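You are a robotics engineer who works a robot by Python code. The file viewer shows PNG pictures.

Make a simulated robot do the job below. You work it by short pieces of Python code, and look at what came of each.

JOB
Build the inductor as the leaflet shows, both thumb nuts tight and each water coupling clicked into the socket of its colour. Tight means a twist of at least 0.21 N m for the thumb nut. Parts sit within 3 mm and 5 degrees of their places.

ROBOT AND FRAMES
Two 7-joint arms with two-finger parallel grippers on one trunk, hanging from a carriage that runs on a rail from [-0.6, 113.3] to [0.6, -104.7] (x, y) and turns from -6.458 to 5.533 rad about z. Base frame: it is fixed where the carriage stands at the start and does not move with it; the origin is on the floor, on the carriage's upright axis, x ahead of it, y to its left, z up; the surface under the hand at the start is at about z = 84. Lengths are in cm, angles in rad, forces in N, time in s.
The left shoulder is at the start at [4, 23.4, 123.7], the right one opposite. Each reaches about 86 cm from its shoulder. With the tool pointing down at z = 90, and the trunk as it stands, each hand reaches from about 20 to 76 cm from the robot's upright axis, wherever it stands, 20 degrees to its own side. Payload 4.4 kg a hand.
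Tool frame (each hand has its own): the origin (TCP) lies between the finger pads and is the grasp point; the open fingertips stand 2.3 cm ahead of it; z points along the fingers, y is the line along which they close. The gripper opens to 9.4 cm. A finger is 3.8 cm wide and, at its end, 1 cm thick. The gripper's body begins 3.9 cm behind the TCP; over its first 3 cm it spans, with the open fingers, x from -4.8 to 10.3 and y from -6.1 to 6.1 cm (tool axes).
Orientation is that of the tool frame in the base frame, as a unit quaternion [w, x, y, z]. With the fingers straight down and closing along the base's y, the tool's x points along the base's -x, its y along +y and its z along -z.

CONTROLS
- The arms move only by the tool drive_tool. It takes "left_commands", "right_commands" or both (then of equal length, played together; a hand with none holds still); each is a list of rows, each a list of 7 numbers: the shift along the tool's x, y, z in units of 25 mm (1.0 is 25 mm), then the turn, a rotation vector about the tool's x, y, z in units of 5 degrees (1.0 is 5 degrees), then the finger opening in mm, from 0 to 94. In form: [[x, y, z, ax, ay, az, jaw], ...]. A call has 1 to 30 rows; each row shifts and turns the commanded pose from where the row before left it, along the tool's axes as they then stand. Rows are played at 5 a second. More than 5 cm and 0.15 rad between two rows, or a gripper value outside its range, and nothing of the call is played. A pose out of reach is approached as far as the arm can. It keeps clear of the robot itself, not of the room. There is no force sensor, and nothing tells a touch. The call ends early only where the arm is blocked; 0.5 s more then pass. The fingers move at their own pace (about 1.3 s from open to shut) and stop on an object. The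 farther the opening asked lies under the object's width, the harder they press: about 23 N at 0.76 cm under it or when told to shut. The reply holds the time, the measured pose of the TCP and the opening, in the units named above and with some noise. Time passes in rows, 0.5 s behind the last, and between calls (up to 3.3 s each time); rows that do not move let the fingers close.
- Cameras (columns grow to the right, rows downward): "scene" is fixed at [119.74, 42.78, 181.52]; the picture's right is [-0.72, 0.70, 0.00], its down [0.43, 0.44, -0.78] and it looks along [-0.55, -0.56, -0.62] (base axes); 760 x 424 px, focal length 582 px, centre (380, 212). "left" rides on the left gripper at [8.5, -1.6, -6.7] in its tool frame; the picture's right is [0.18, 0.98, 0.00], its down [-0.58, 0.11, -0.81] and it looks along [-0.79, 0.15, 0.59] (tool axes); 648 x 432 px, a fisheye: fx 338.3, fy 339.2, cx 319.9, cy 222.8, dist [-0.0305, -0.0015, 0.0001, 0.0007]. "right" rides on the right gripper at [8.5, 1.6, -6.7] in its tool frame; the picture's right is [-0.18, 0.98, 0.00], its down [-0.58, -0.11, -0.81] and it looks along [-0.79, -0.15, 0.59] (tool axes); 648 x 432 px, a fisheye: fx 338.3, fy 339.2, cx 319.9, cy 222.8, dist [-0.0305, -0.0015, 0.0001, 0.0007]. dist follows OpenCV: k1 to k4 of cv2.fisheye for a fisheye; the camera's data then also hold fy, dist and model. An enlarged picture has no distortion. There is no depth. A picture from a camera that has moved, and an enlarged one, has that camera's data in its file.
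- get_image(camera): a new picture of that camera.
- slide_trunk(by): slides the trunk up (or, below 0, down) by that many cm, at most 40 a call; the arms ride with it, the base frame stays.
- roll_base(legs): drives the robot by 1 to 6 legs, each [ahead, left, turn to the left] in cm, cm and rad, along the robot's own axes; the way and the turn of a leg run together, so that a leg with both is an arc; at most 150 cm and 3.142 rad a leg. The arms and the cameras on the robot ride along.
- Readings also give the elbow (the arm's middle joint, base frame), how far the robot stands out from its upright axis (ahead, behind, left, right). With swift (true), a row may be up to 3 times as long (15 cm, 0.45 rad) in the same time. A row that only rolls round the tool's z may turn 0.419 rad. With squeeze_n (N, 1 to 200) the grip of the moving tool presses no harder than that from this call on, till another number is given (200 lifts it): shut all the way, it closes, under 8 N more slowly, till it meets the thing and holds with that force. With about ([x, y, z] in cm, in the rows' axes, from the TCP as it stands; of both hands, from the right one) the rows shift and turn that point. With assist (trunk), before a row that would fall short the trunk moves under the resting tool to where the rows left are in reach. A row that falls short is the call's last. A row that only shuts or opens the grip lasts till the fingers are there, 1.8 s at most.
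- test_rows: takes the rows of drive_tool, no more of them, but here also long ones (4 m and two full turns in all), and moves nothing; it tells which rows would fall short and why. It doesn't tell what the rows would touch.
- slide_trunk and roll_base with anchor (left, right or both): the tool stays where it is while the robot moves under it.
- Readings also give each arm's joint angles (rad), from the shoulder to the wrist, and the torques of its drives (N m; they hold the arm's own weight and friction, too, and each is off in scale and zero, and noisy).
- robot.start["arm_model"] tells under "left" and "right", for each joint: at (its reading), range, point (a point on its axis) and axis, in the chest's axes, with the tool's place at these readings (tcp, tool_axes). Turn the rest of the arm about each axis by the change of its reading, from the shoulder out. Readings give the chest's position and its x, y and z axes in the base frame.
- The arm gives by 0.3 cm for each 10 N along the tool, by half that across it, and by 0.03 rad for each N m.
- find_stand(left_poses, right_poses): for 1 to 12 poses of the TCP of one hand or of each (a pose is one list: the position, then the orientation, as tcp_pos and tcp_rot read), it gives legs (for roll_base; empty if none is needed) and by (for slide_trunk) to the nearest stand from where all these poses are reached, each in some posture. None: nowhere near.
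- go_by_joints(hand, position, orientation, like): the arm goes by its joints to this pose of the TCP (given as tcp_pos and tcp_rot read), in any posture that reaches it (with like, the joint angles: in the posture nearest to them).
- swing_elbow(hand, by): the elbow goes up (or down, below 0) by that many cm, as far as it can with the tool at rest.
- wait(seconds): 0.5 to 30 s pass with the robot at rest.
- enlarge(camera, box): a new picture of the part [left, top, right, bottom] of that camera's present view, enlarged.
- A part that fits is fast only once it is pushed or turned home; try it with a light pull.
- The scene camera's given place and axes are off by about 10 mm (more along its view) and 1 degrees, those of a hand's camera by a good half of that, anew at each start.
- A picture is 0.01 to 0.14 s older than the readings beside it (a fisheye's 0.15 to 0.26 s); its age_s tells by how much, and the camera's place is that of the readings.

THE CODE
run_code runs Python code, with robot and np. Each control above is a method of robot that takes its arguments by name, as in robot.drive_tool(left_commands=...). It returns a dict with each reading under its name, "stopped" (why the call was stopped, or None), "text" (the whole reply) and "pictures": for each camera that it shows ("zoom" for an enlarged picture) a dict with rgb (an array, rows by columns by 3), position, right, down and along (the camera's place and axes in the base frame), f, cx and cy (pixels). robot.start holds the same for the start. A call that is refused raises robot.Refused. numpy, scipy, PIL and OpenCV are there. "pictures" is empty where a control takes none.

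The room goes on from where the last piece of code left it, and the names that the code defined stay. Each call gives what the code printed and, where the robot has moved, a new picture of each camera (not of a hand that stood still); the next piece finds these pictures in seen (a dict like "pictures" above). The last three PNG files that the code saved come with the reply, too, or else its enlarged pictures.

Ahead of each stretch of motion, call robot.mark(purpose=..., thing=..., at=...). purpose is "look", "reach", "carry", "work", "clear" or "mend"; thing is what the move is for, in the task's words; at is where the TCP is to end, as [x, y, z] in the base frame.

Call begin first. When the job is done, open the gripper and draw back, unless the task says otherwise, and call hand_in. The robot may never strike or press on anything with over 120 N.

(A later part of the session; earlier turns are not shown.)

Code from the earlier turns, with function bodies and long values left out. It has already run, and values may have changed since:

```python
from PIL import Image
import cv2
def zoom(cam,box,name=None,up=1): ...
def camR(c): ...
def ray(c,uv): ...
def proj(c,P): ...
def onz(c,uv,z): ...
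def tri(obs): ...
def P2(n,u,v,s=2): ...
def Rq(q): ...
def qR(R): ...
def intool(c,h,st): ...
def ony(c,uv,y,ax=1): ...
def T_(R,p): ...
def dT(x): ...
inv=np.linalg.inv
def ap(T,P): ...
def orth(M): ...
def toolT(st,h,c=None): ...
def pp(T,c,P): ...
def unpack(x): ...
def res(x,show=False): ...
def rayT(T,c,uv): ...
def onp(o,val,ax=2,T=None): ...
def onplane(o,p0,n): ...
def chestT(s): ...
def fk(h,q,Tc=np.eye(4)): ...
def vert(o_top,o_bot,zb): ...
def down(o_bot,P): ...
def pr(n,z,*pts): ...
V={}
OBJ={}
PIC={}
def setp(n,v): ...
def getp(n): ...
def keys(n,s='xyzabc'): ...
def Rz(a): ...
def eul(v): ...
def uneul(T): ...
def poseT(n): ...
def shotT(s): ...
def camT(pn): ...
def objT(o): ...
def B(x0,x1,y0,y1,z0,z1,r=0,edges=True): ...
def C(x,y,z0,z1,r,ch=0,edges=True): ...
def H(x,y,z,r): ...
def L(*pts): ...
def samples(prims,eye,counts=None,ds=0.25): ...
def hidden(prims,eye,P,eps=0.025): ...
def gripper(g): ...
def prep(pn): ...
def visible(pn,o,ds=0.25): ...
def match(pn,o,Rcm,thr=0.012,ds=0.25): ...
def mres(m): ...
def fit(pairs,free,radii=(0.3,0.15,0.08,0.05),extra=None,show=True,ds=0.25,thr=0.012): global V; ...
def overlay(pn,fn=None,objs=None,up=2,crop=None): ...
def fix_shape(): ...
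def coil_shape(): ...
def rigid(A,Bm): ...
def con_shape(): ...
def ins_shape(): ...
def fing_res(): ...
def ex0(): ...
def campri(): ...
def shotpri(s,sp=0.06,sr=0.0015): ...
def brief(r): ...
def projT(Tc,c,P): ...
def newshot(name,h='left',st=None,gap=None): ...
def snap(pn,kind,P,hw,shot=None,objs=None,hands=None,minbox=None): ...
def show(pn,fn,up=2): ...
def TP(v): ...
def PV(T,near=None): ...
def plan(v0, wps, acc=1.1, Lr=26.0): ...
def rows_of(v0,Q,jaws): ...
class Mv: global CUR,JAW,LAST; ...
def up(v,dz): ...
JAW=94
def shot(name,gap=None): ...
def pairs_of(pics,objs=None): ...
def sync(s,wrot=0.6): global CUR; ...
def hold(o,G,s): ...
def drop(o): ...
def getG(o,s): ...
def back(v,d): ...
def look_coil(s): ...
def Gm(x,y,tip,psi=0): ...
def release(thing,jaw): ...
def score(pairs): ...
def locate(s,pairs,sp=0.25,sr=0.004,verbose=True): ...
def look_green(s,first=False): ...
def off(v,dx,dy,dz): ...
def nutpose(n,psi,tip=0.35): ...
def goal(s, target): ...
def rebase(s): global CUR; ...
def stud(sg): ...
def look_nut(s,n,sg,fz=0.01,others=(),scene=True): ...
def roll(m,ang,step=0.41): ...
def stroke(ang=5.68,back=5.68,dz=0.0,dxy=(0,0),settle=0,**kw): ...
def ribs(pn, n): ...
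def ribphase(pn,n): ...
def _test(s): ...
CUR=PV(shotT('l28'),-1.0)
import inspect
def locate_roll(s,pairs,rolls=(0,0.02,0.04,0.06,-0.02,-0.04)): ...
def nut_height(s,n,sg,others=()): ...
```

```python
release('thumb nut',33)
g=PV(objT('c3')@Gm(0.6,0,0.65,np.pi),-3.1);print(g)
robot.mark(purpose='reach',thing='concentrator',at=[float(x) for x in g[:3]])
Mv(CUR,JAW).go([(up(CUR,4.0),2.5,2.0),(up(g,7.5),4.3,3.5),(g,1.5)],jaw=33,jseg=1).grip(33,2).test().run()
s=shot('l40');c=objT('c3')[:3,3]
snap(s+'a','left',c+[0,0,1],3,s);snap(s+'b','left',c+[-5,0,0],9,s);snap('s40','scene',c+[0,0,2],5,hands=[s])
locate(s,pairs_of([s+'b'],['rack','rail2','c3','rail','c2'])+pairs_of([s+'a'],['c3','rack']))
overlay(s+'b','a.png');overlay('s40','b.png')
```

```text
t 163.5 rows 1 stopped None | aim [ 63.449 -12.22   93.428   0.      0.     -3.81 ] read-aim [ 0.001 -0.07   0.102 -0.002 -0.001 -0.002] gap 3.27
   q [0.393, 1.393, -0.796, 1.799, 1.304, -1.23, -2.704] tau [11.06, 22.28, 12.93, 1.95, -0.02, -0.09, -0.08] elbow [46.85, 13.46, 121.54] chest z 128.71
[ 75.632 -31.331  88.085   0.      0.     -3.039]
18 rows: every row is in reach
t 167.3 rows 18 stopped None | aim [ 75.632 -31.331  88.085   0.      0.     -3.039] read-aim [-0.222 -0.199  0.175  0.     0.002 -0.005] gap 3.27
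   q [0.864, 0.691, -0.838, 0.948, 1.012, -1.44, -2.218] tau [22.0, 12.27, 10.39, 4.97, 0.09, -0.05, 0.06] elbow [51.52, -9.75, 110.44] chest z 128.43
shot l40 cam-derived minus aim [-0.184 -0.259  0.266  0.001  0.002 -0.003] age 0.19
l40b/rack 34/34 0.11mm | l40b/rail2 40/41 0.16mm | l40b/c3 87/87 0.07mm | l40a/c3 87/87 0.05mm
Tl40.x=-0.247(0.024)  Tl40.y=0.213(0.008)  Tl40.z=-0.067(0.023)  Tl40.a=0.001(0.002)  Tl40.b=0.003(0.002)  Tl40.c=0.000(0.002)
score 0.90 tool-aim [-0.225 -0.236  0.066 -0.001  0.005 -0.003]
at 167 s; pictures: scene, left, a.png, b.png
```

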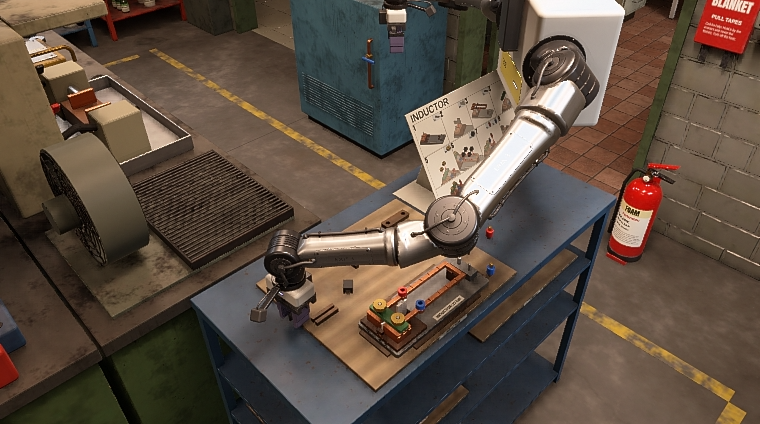

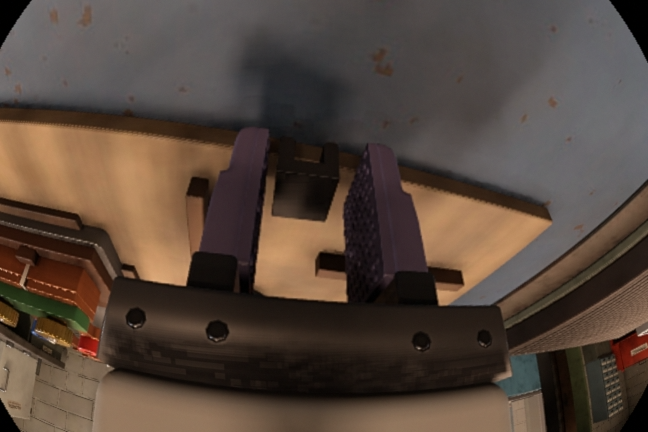

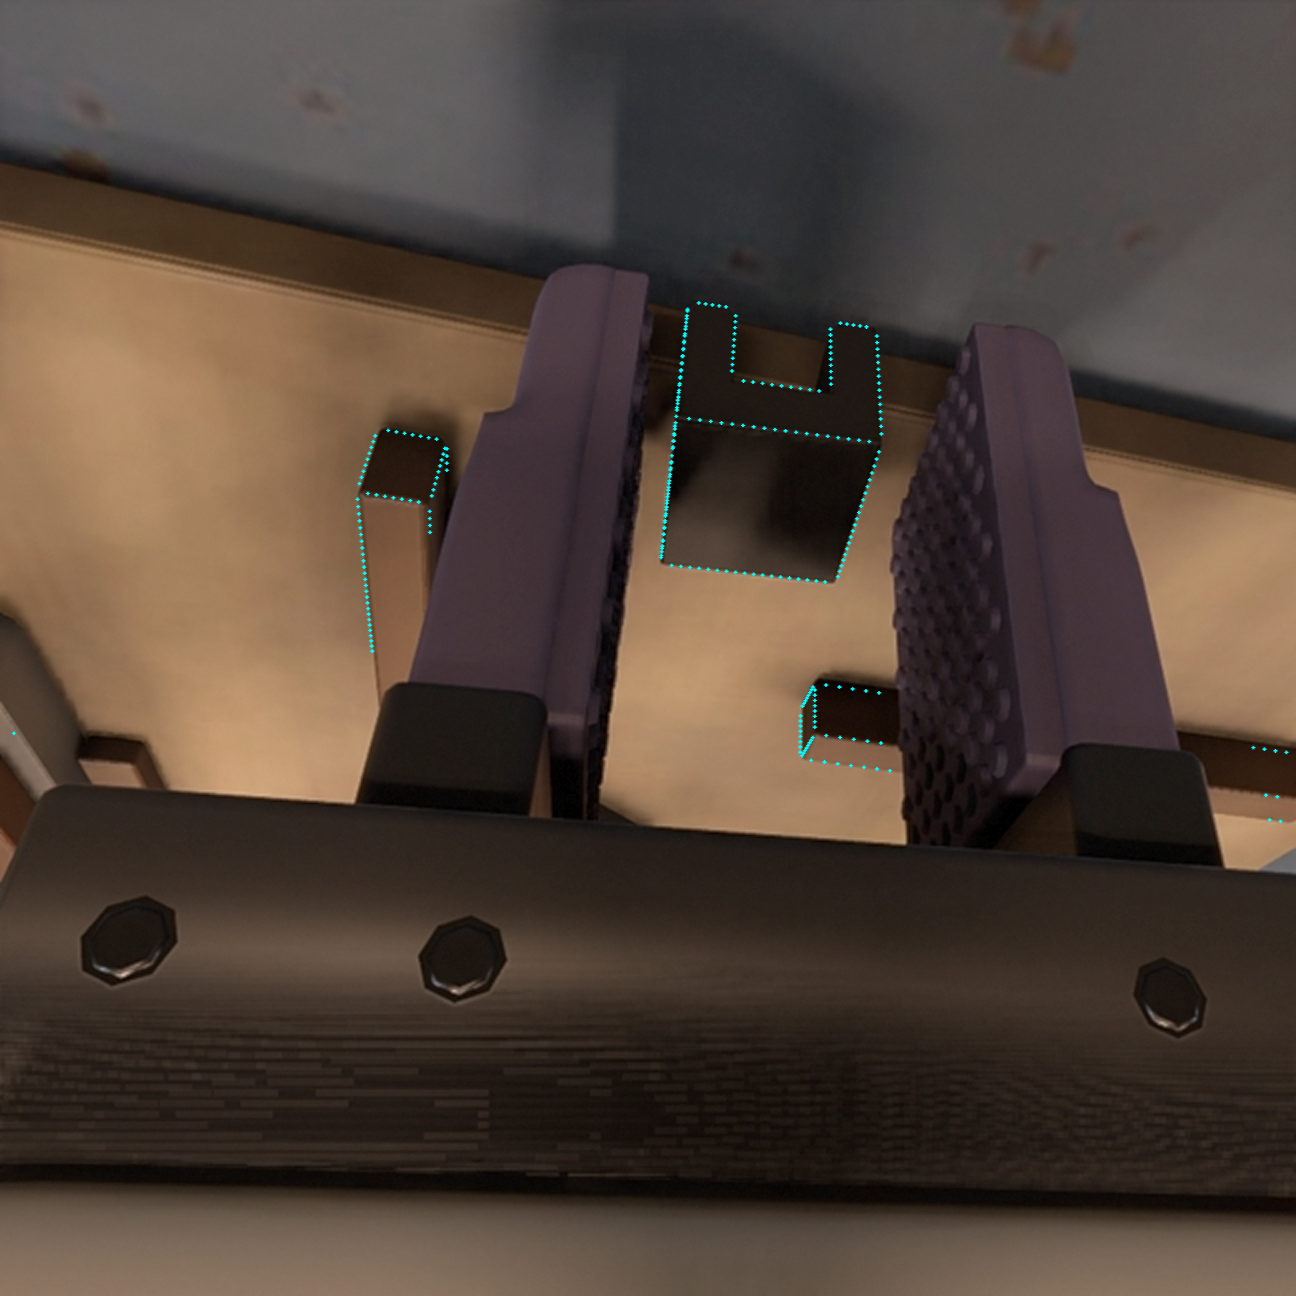

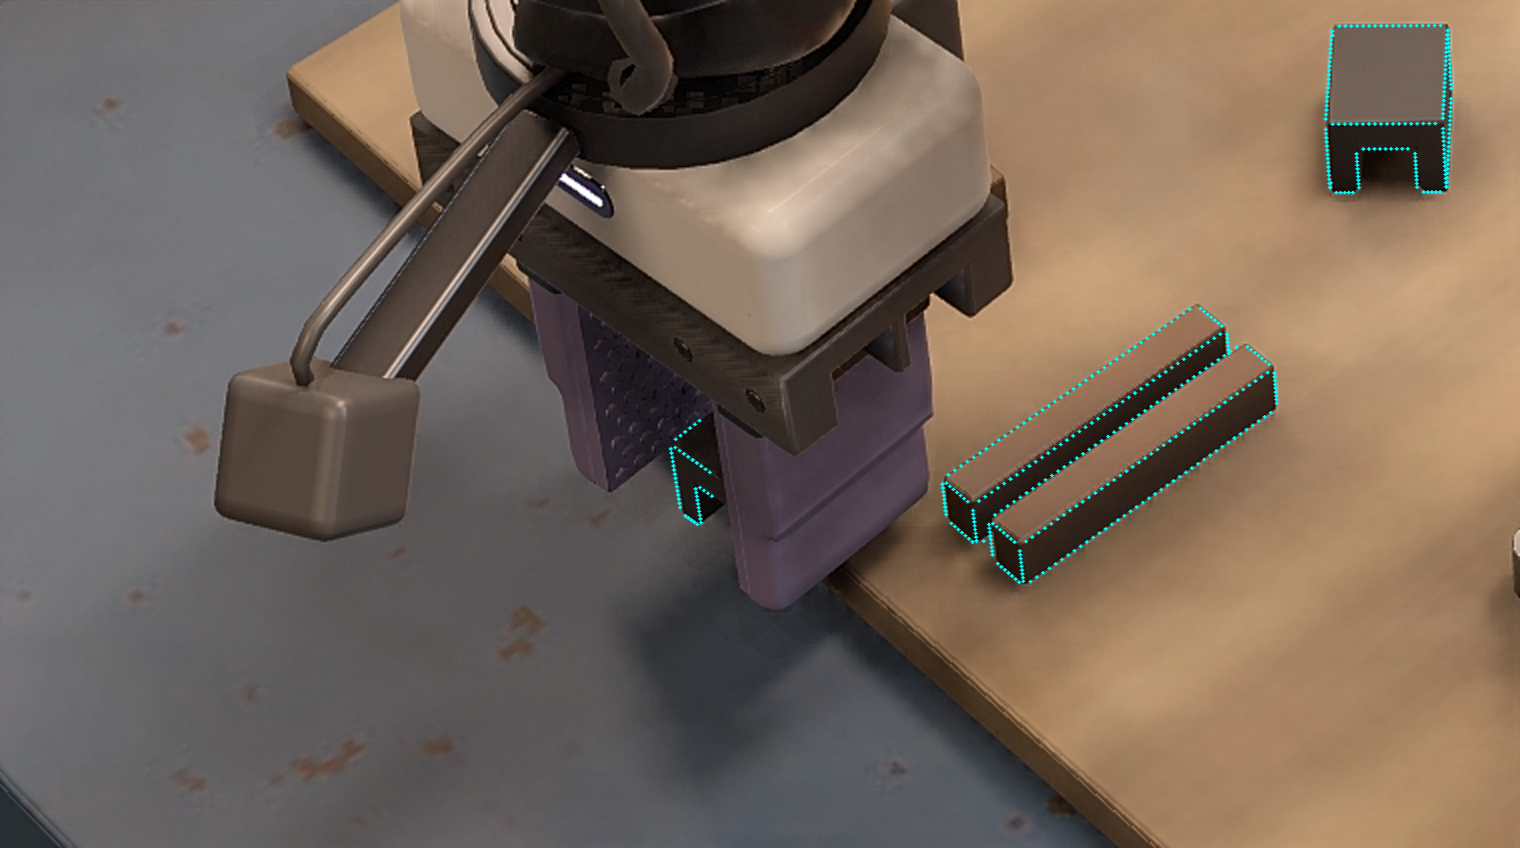

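```python
def seatT(x,sg): return objT('coil')@T_(np.eye(3),[x,sg*V['sy'],V['lh']-V['cd']])
XN=0.5*(V['rg0']+V['rg1']);XF=0.5*(V['rg2']+V['rg3'])
G=getG('c3','l40');gv=PV(G,np.pi);print('tool in part',gv)
G=TP([gv[0],0,gv[2],gv[3],gv[4],np.pi])
rebase('l40');CUR[:3]=CUR[:3]
p=PV(seatT(XN,1)@G,-3.1);p[3:5]=0;print(p)
m=Mv(CUR,JAW);m.Q.append(off(CUR,-0.02,0.17,0));m.J.append(27);m.jaw=27;m.grip(0);m.run(squeeze_n=15)
robot.mark(purpose='carry',thing='concentrator',at=[float(x) for x in p[:3]])
Mv(CUR,JAW).go([(up(CUR,9),3,4.5),(up(p,5.5),4.3,1.7),(up(p,2.2),1.2)]).grip(0,2).test().run()
s=shot('l41');hold('c3',G,s);c=seatT(XN,1)[:3,3]
snap(s+'a','left',c+[1,0,2.2],3,s);snap(s+'b','left',c+[0,-1,0],9,s);snap('s41','scene',c+[0,0,2],5,hands=[s])
locate(s,pairs_of([s+'b'],['fix','coil','ins'])+pairs_of([s+'a'],['coil']))
fit([(s+'a','c3')],{'c3.x':0.08,'c3.y':0.08,'c3.z':0.02,'c3.c':0.02,'c3.b':0.01,'c3.a':0.005},(0.15,0.08,0.04))
print('part vs seat',uneul(inv(seatT(XN,1))@objT('c3')))
overlay(s+'b','a.png');overlay(s+'a','c.png');overlay('s41','b.png')
```

```text
tool in part [ 0.352 -0.212  3.016 -0.001  0.005  3.138]
[ 52.86  -12.328  91.927   0.      0.     -3.14 ]
t 168.4 rows 2 stopped None | aim [ 75.387 -31.397  88.151   0.      0.     -3.039] read-aim [ 0.013  0.117  0.209  0.     0.002 -0.005] gap 2.16
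   q [0.862, 0.695, -0.838, 0.948, 1.014, -1.44, -2.222] tau [21.86, 11.32, 9.19, 4.66, 0.04, -0.09, -0.02] elbow [51.53, -9.83, 110.28] chest z 128.43
18 rows: every row is in reach
t 172.1 rows 18 stopped None | aim [ 52.86  -12.328  94.127   0.      0.     -3.14 ] read-aim [ 0.13   0.318 -0.057  0.004 -0.004 -0.008] gap 2.16
   q [0.216, 1.538, -0.799, 2.154, 1.199, -1.11, -1.73] tau [8.26, 23.0, 11.76, 2.93, 0.04, -0.22, -0.04] elbow [45.72, 16.05, 125.66] chest z 128.68
shot l41 cam-derived minus aim [ 0.162  0.23   0.101  0.005 -0.002 -0.004] age 0.205
l41b/fix 232/239 0.21mm | l41b/coil 305/311 0.12mm | l41b/ins 70/70 0.04mm | l41a/coil 69/71 0.13mm
Tl41.x=0.072(0.006)  Tl41.y=-0.292(0.008)  Tl41.z=0.147(0.010)  Tl41.a=-0.001(0.001)  Tl41.b=-0.004(0.001)  Tl41.c=0.001(0.001)
score 0.77 tool-aim [ 0.073  0.291 -0.148  0.006 -0.006 -0.004]
l41a/c3 32/32 0.11mm
c3.x=0.460(0.030)  c3.y=0.001(0.026)  c3.z=-3.008(0.019)  c3.c=3.146(0.016)  c3.b=0.002(0.008)  c3.a=-0.000(0.005)
part vs seat [-0.052  0.275  2.063 -0.006  0.007  0.   ]
at 172 s; pictures: scene, left, a.png, c.png, b.png
```

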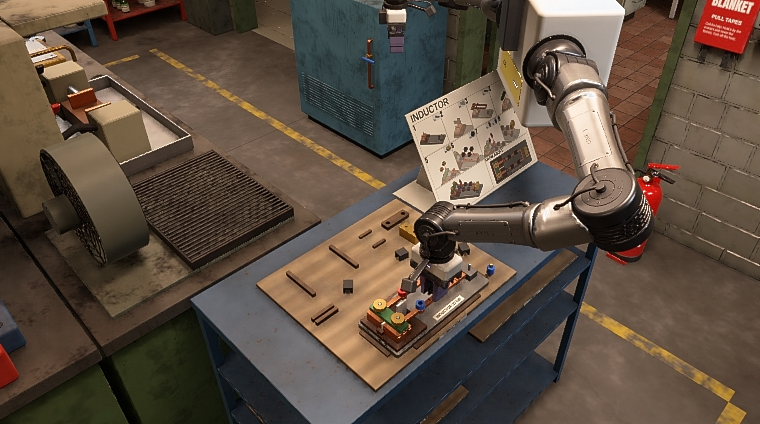

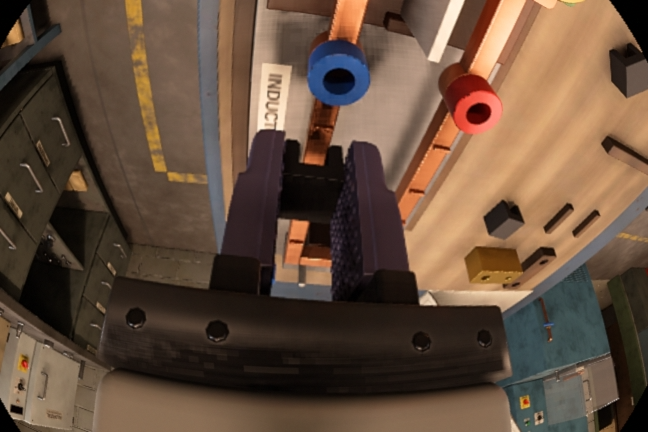

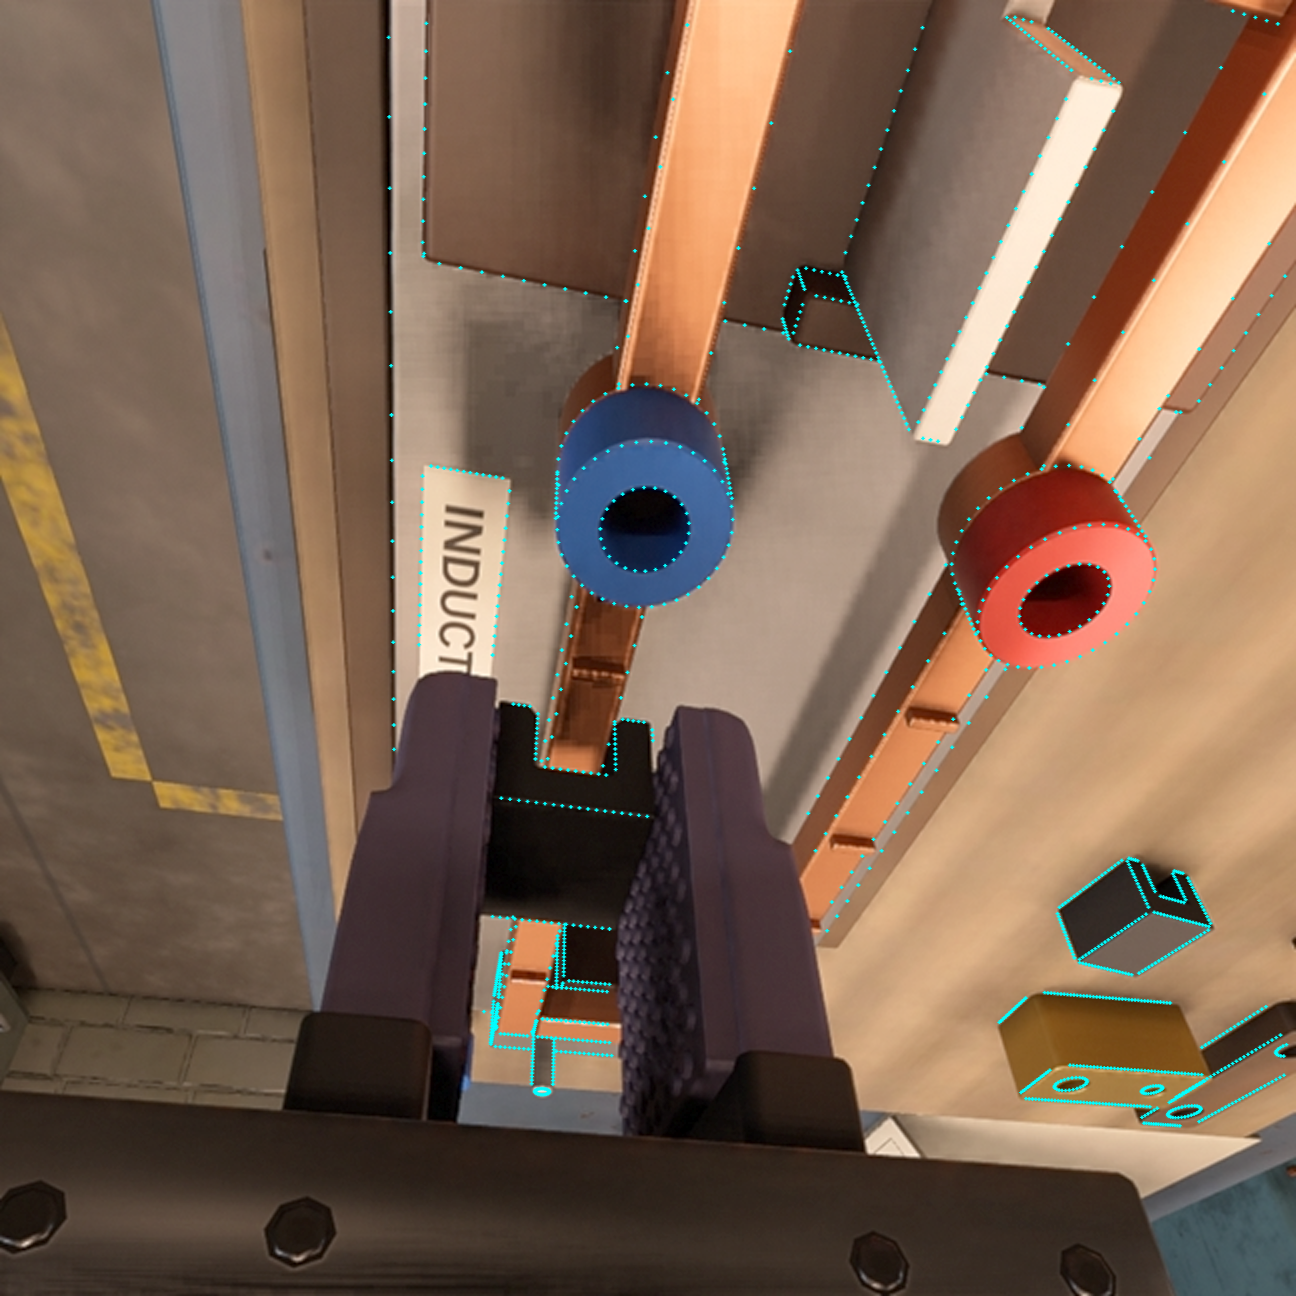

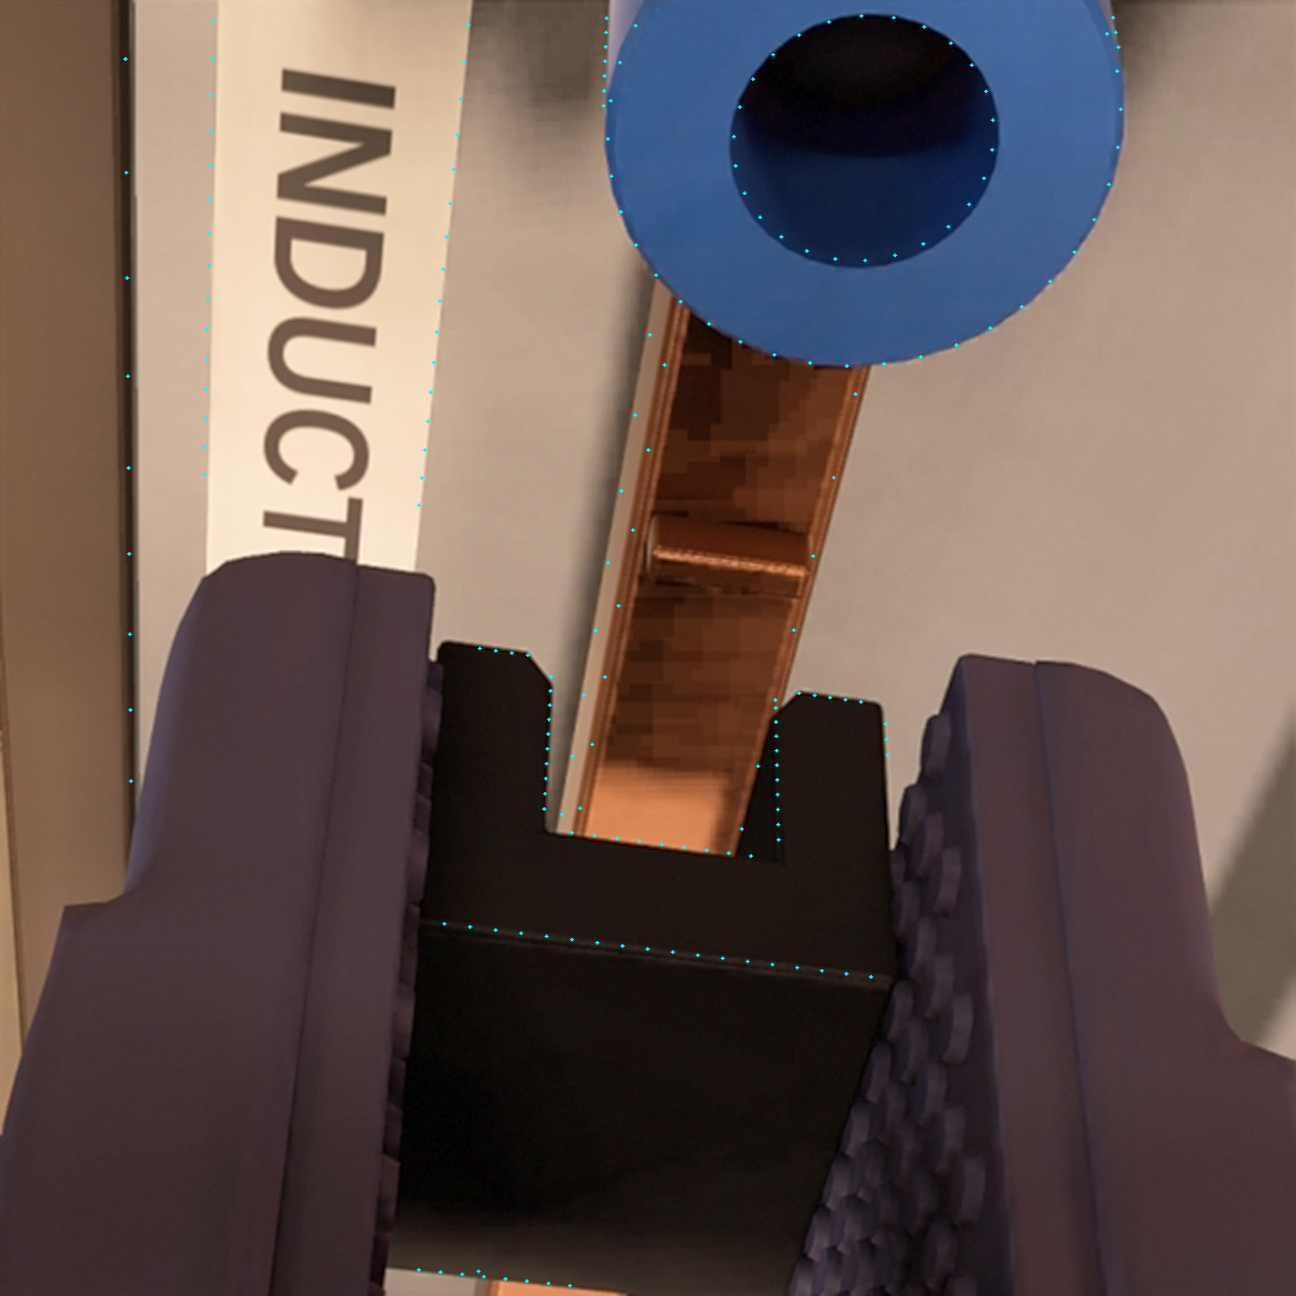

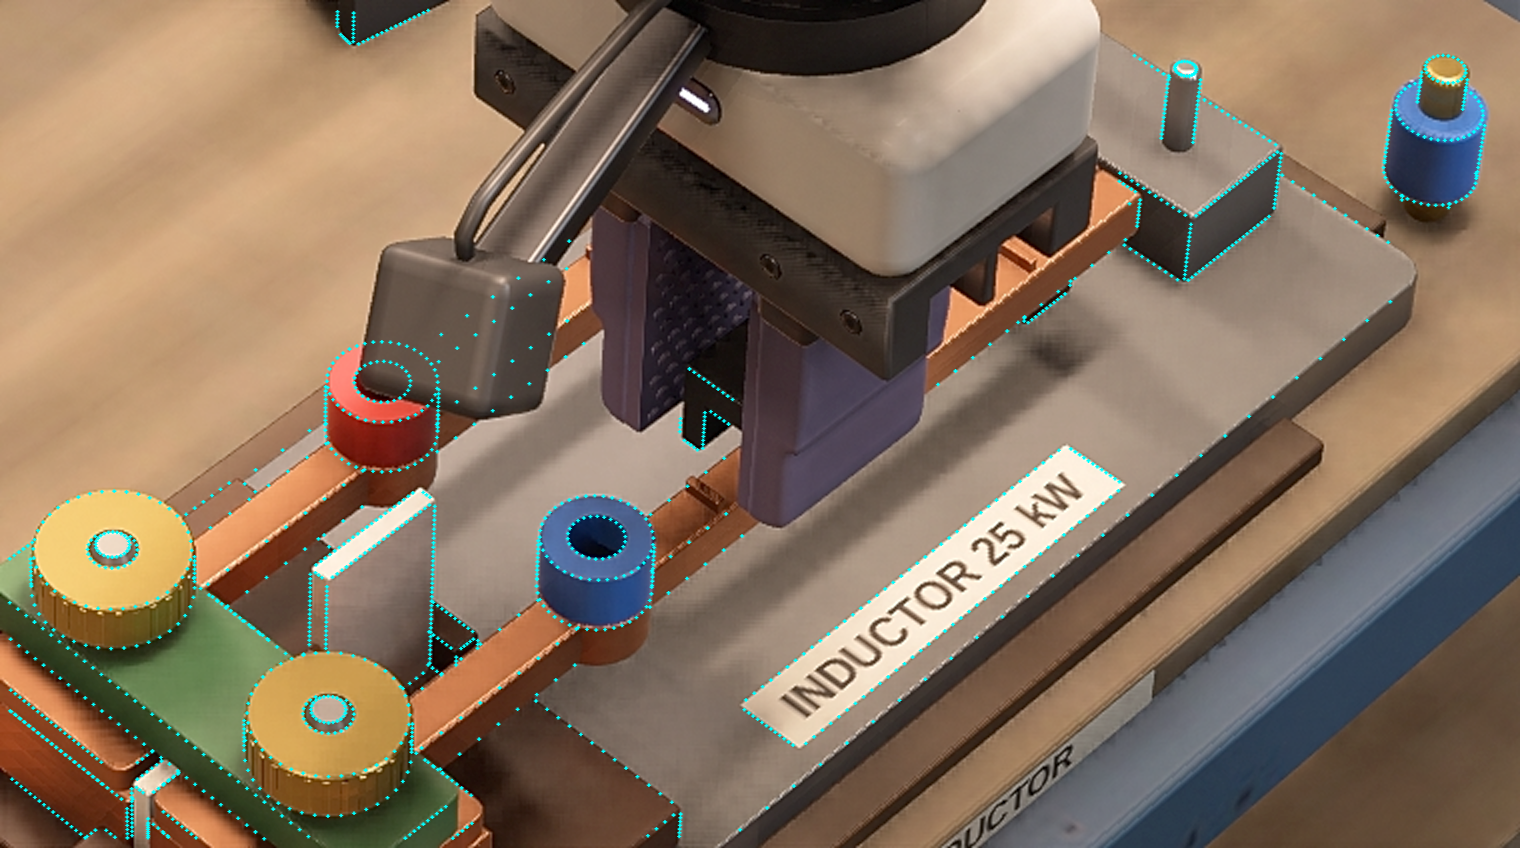

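```python
s='l41'
fit([(s+'a','c3'),(s+'b','c3'),('s41','c3')],{'c3.x':0.15,'c3.y':0.08,'c3.z':0.15,'c3.c':0.02,'c3.b':0.01,'c3.a':0.005},(0.1,0.06,0.04))
print('part vs seat',uneul(inv(seatT(XN,1))@objT('c3')))
def mark_pts(pn,pts,fn,up=2,img=None):
    im=cv2.resize(PIC[pn]['cam']['rgb'],None,fx=up,fy=up,interpolation=cv2.INTER_CUBIC).copy()
    uv=pp(pn,np.array(pts),camT(pn)) if False else None
    return im
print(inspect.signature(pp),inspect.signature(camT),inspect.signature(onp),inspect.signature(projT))
Tc=camT(s+'a');cam=PIC[s+'a']['cam'];print(cam.keys())
def ridge_overlay(pn,fn,up=2):
    cam=PIC[pn]['cam'];im=cv2.resize(cam['rgb'],None,fx=up,fy=up,interpolation=cv2.INTER_CUBIC).copy()
    return im
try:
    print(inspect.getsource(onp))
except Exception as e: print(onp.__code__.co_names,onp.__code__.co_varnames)
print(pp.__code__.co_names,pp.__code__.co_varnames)
for u,v in [(655,550),(803,570),(660,517),(805,535),(655,583),(800,597)]:
    for z in (0.0,0.1,0.2):
        P=onp((s+'a',u/2,v/2),V['coil.z']+V['lh']+z,T=Tc);print((u,v),z,ap(inv(objT('coil')),P),end=' | ')
    print()
```

```text
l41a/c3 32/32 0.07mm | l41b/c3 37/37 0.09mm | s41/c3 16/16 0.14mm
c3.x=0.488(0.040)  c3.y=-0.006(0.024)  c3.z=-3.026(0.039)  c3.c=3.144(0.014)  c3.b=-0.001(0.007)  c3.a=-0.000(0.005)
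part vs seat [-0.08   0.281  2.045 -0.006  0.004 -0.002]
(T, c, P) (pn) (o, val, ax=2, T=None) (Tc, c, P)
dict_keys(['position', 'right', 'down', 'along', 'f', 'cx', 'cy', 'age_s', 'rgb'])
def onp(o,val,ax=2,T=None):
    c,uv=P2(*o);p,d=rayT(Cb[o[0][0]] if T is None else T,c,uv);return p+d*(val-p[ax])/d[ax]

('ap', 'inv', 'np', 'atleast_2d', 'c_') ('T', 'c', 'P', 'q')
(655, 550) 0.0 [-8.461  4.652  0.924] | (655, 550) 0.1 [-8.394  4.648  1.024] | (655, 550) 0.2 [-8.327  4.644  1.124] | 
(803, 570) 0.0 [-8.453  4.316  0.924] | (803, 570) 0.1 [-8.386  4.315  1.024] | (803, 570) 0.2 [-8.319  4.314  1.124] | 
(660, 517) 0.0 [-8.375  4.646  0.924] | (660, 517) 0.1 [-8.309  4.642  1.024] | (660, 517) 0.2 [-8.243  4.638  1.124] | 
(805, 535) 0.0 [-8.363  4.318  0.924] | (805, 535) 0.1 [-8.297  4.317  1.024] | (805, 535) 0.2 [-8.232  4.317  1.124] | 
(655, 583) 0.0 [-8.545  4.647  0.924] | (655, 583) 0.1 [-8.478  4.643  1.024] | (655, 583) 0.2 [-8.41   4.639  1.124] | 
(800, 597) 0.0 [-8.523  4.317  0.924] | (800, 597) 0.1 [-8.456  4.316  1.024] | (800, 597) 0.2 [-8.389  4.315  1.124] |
at 172 s; pictures: none, as the robot has not moved
```

```python
for u,v in [(655,550),(803,570),(660,517),(805,535),(655,583),(800,597),(640,600),(860,370),(670,300)]:
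    for z in (0.0,0.1,0.2):
        P=onp((s+'a',u,v),V['coil.z']+V['lh']+z,T=Tc);print((u,v),z,ap(inv(objT('coil')),P),end=' | ')
    print()
Tb=camT(s+'b')
for u,v in [(600,672),(933,722),(852,843),(528,975)]:
    for z in (0.0,0.1,0.2):
        P=onp((s+'b',u,v),V['coil.z']+V['lh']+z,T=Tb);print((u,v),z,ap(inv(objT('coil')),P),end=' | ')
    print()
snap('t1p','left',ap(objT('coil'),[-11,-2.6,1]),2,s)
Image.fromarray(PIC['t1p']['cam']['rgb']).resize((1296,1296),Image.LANCZOS).save('a.png')
```

```text
(655, 550) 0.0 [-9.723  2.932  0.923] | (655, 550) 0.1 [-9.644  2.944  1.023] | (655, 550) 0.2 [-9.566  2.957  1.123] | 
(803, 570) 0.0 [-9.716  2.17   0.923] | (803, 570) 0.1 [-9.637  2.189  1.023] | (803, 570) 0.2 [-9.559  2.209  1.123] | 
(660, 517) 0.0 [-9.519  2.94   0.923] | (660, 517) 0.1 [-9.442  2.952  1.023] | (660, 517) 0.2 [-9.366  2.964  1.123] | 
(805, 535) 0.0 [-9.501  2.205  0.923] | (805, 535) 0.1 [-9.424  2.224  1.023] | (805, 535) 0.2 [-9.348  2.243  1.123] | 
(655, 583) 0.0 [-9.927  2.899  0.923] | (655, 583) 0.1 [-9.847  2.911  1.023] | (655, 583) 0.2 [-9.766  2.924  1.123] | 
(800, 597) 0.0 [-9.887  2.15   0.923] | (800, 597) 0.1 [-9.806  2.169  1.023] | (800, 597) 0.2 [-9.726  2.189  1.123] | 
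(640, 600) 0.0 [-10.048   2.958   0.922] | (640, 600) 0.1 [-9.967  2.969  1.022] | (640, 600) 0.2 [-9.885  2.981  1.123] | 
(860, 370) 0.0 [-8.524  2.147  0.924] | (860, 370) 0.1 [-8.457  2.166  1.024] | (860, 370) 0.2 [-8.389  2.185  1.124] | 
(670, 300) 0.0 [-8.315  3.092  0.924] | (670, 300) 0.1 [-8.25   3.102  1.024] | (670, 300) 0.2 [-8.184  3.113  1.124] | 
(600, 672) 0.0 [-9.69   2.534  0.923] | (600, 672) 0.1 [-9.612  2.549  1.023] | (600, 672) 0.2 [-9.533  2.565  1.123] | 
(933, 722) 0.0 [-9.733 -2.798  0.924] | (933, 722) 0.1 [-9.654 -2.733  1.024] | (933, 722) 0.2 [-9.576 -2.667  1.124] | 
(852, 843) 0.0 [-12.688  -2.743   0.92 ] | (852, 843) 0.1 [-12.581  -2.678   1.021] | (852, 843) 0.2 [-12.475  -2.613   1.121] | 
(528, 975) 0.0 [-18.219   2.575   0.914] | (528, 975) 0.1 [-18.061   2.59    1.014] | (528, 975) 0.2 [-17.902   2.606   1.114] |
at 172 s; pictures: a.png
```

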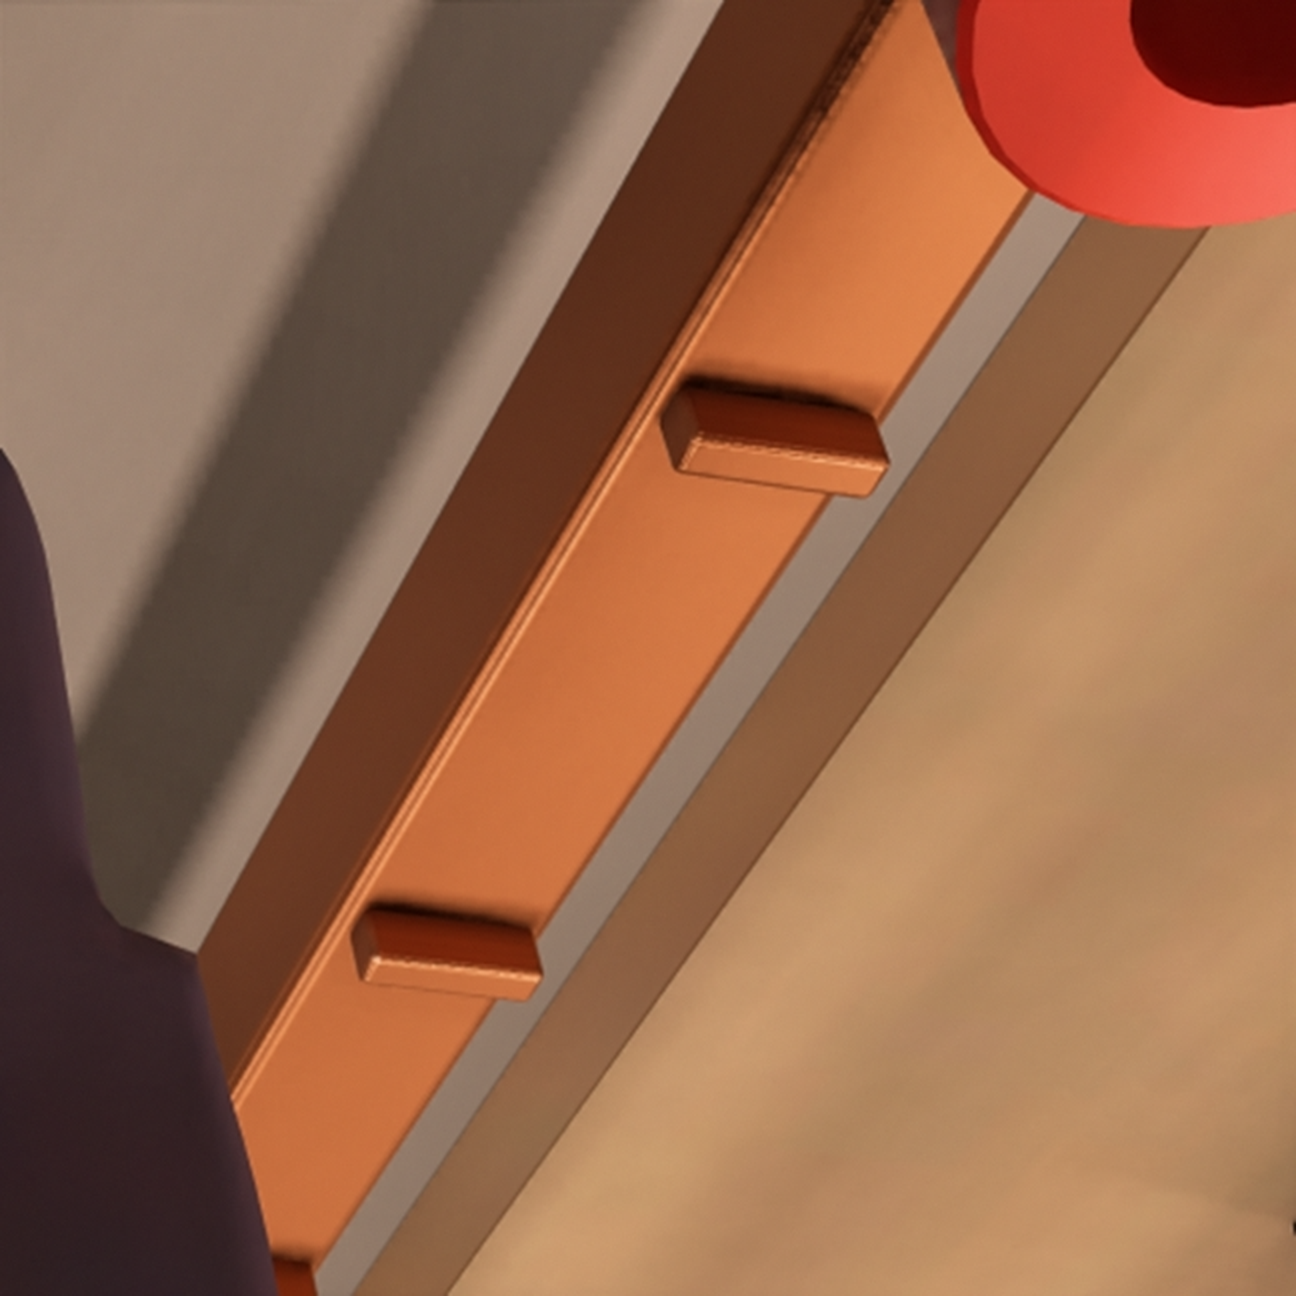

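```python
def meas(pn,pts,dz):
    for u,v in pts:
        P=onp((pn,u,v),V['coil.z']+V['lh']+0.012+dz,T=camT(pn));print((u,v),dz,ap(inv(objT('coil')),P))
meas('t1p',[(690,388),(870,414),(378,908),(530,930),(310,1262)],0)
for dz in (0.2,0.25,0.3): meas('t1p',[(698,440),(885,466),(680,470),(865,497),(378,960),(541,977),(366,982),(526,1000)],dz);print()
snap('t2p','left',ap(objT('coil'),[-17.5,2.6,1]),2,s)
Image.fromarray(PIC['t2p']['cam']['rgb']).resize((1296,1296),Image.LANCZOS).save('a.png')
```

```text
(690, 388) 0 [-9.498 -2.319  0.936]
(870, 414) 0 [-9.498 -3.049  0.936]
(378, 908) 0 [-12.473  -2.337   0.933]
(530, 930) 0 [-12.495  -3.061   0.933]
(310, 1262) 0 [-15.049  -3.065   0.93 ]
(698, 440) 0.2 [-9.572 -2.342  1.136]
(885, 466) 0.2 [-9.569 -3.096  1.136]
(680, 470) 0.2 [-9.721 -2.344  1.136]
(865, 497) 0.2 [-9.725 -3.1    1.136]
(378, 960) 0.2 [-12.589  -2.351   1.133]
(541, 977) 0.2 [-12.574  -3.108   1.133]
(366, 982) 0.2 [-12.739  -2.358   1.132]
(526, 1000) 0.2 [-12.734  -3.111   1.132]

(698, 440) 0.25 [-9.533 -2.311  1.186]
(885, 466) 0.25 [-9.529 -3.061  1.186]
(680, 470) 0.25 [-9.681 -2.313  1.186]
(865, 497) 0.25 [-9.684 -3.065  1.186]
(378, 960) 0.25 [-12.535  -2.32    1.183]
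(541, 977) 0.25 [-12.52   -3.073   1.183]
(366, 982) 0.25 [-12.685  -2.327   1.182]
(526, 1000) 0.25 [-12.679  -3.076   1.183]

(698, 440) 0.3 [-9.493 -2.279  1.236]
(885, 466) 0.3 [-9.49  -3.026  1.236]
(680, 470) 0.3 [-9.641 -2.282  1.236]
(865, 497) 0.3 [-9.644 -3.03   1.236]
(378, 960) 0.3 [-12.482  -2.288   1.233]
(541, 977) 0.3 [-12.466  -3.038   1.233]
(366, 982) 0.3 [-12.63   -2.295   1.232]
(526, 1000) 0.3 [-12.625  -3.041   1.233]
at 172 s; pictures: a.png
```

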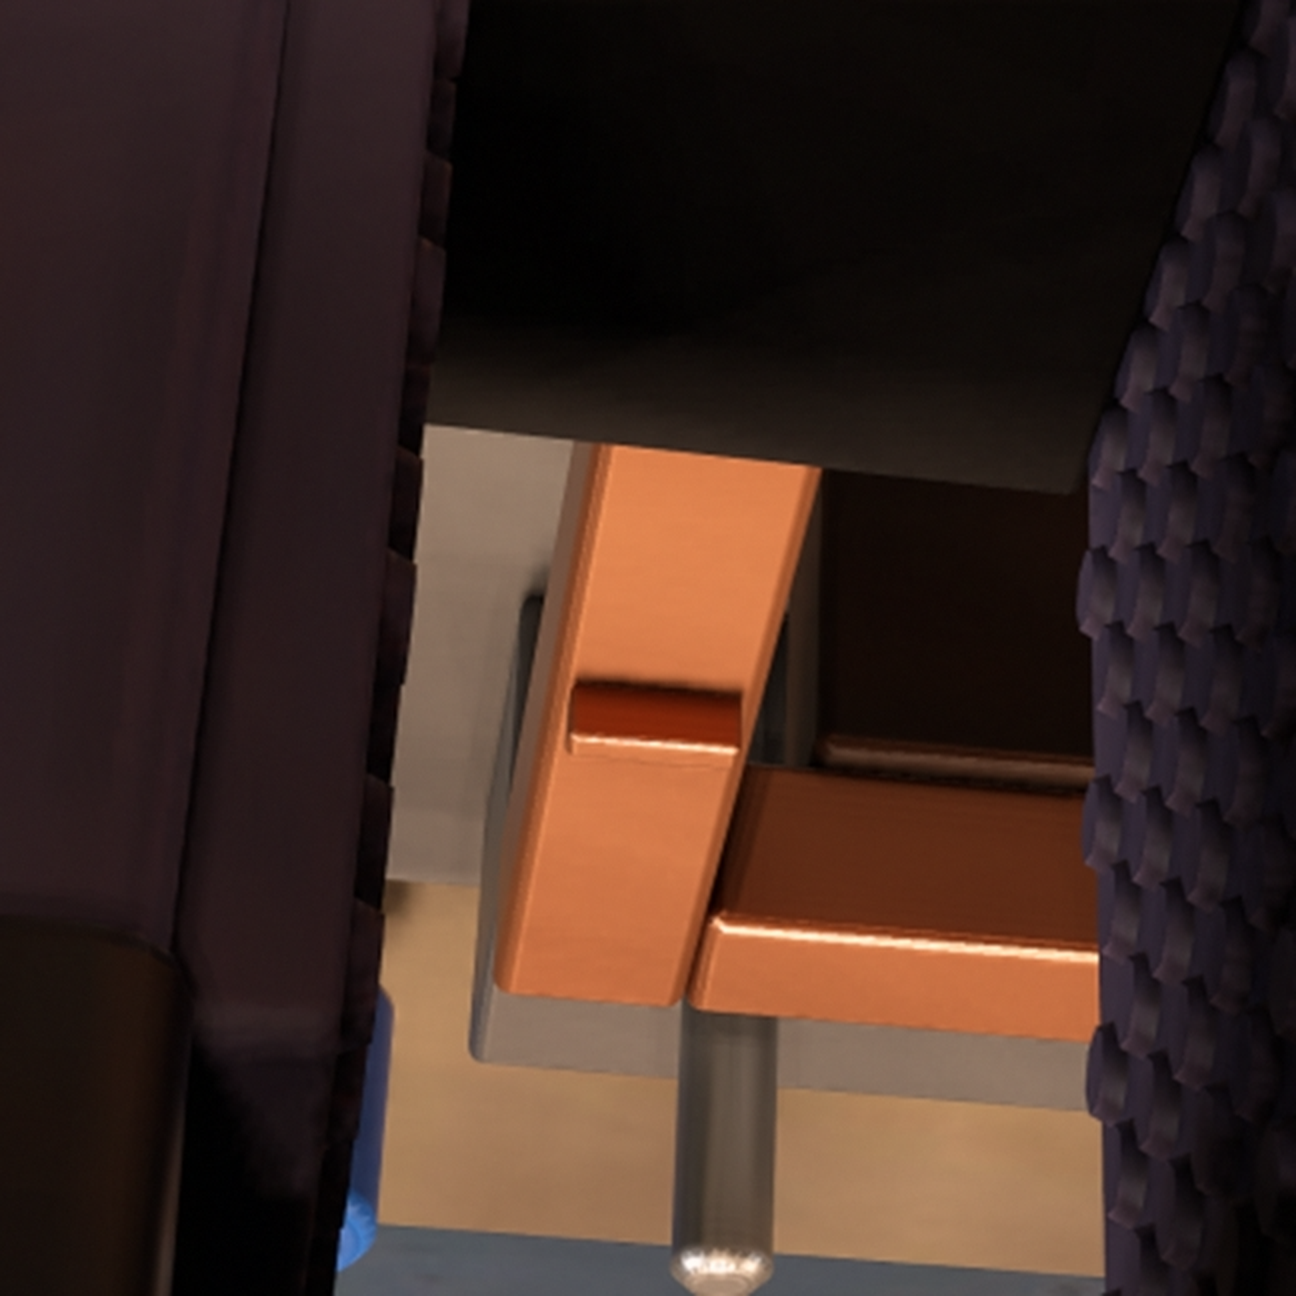

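```python
V.update(rw=0.09,rh=0.28,rwy=0.38)
for k,x in enumerate([-9.59,-12.57,-15.12,-18.1]): V['rg%d'%k]=x
def coil_shape():
    v=V;o=[B(v['l1'],v['l1']+2*v['lw'],-v['sy']+v['lw'],v['sy']-v['lw'],0,v['lh'])]
    for s in (1,-1):
        y=s*v['sy'];a=sorted([s*v['ty0'],s*v['ty1']])
        o+=[B(-v['tx'],v['tx'],a[0],a[1],0,v['tz'],0.3),H(0,y,v['tz'],v['thr']),B(v['l1'],v['l0'],y-v['lw'],y+v['lw'],0,v['lh']),
            C(v['skx'],y,v['skz0'],v['skz'],v['skr'],0.02),H(v['skx'],y,v['skz'],v['skh']),C(v['skx'],y,0,v['skz0'],v['bor'],0,False)]
        for k in range(4): o.append(B(v['rg%d'%k]-v['rw'],v['rg%d'%k]+v['rw'],y-v['rwy'],y+v['rwy'],v['lh'],v['lh']+v['rh']))
    return o
OBJ['coil']['shape']=coil_shape
s='l41'
snap('t3p','left',ap(objT('coil'),[-6.7,0,2]),4,s)
snap('s41b','scene',ap(objT('coil'),[-12,2,1]),5,hands=[s])
V0=dict(V)
pairs=pairs_of(['t1p','t2p','t3p','l41a','l41b','s41','s41b','s35'],['coil'])+pairs_of(['l41b','s41b','s35'],['fix','ins'])
free=dict(shotpri(s,0.3,0.005));free.update({'coil.x':0.05,'coil.y':0.05,'coil.z':0.05,'coil.c':0.003,'coil.b':0.002,'coil.a':0.003,'lh':0.05,'lw':0.03,'rw':0.02,'rh':0.05,'rwy':0.03,'rg0':0.1,'rg1':0.1,'rg2':0.1,'rg3':0.1,'skx':0.03,'skz':0.05,'skr':0.02,'skh':0.02,'skz0':0.05})
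fit(pairs,free,(0.08,0.05,0.04,0.03))
overlay('t1p','a.png');overlay('s41b','b.png');overlay('t3p','c.png')
```

```text
t1p/coil 89/91 0.08mm | t2p/coil 85/87 0.09mm | t3p/coil 304/307 0.07mm | l41a/coil 91/91 0.06mm | l41b/coil 386/399 0.10mm | s41/coil 286/339 0.10mm | s41b/coil 285/333 0.10mm | s35/coil 353/403 0.14mm | l41b/fix 232/237 0.20mm | l41b/ins 70/70 0.08mm | s41b/fix 344/346 0.12mm | s41b/ins 75/75 0.14mm | s35/fix 651/716 0.14mm | s35/ins 22/22 0.05mm
Tl41.x=0.066(0.007)  Tl41.y=-0.306(0.010)  Tl41.z=0.147(0.010)  Tl41.a=-0.001(0.001)  Tl41.b=-0.003(0.001)  Tl41.c=0.001(0.001)  coil.x=63.490(0.011)  coil.y=-14.891(0.009)  coil.z=89.184(0.016)  coil.c=0.003(0.001)  coil.b=0.001(0.001)  coil.a=-0.002(0.001)  lh=0.920(0.010)  lw=0.483(0.003)  rw=0.090(0.007)  rh=0.293(0.012)  rwy=0.383(0.005)  rg0=-9.541(0.012)  rg1=-12.504(0.020)  rg2=-15.052(0.022)  rg3=-18.012(0.024)  skx=-6.712(0.009)  skz=2.148(0.012)  skr=0.996(0.003)  skh=0.510(0.004)  skz0=0.961(0.016)
at 172 s; pictures: a.png, b.png, c.png
```

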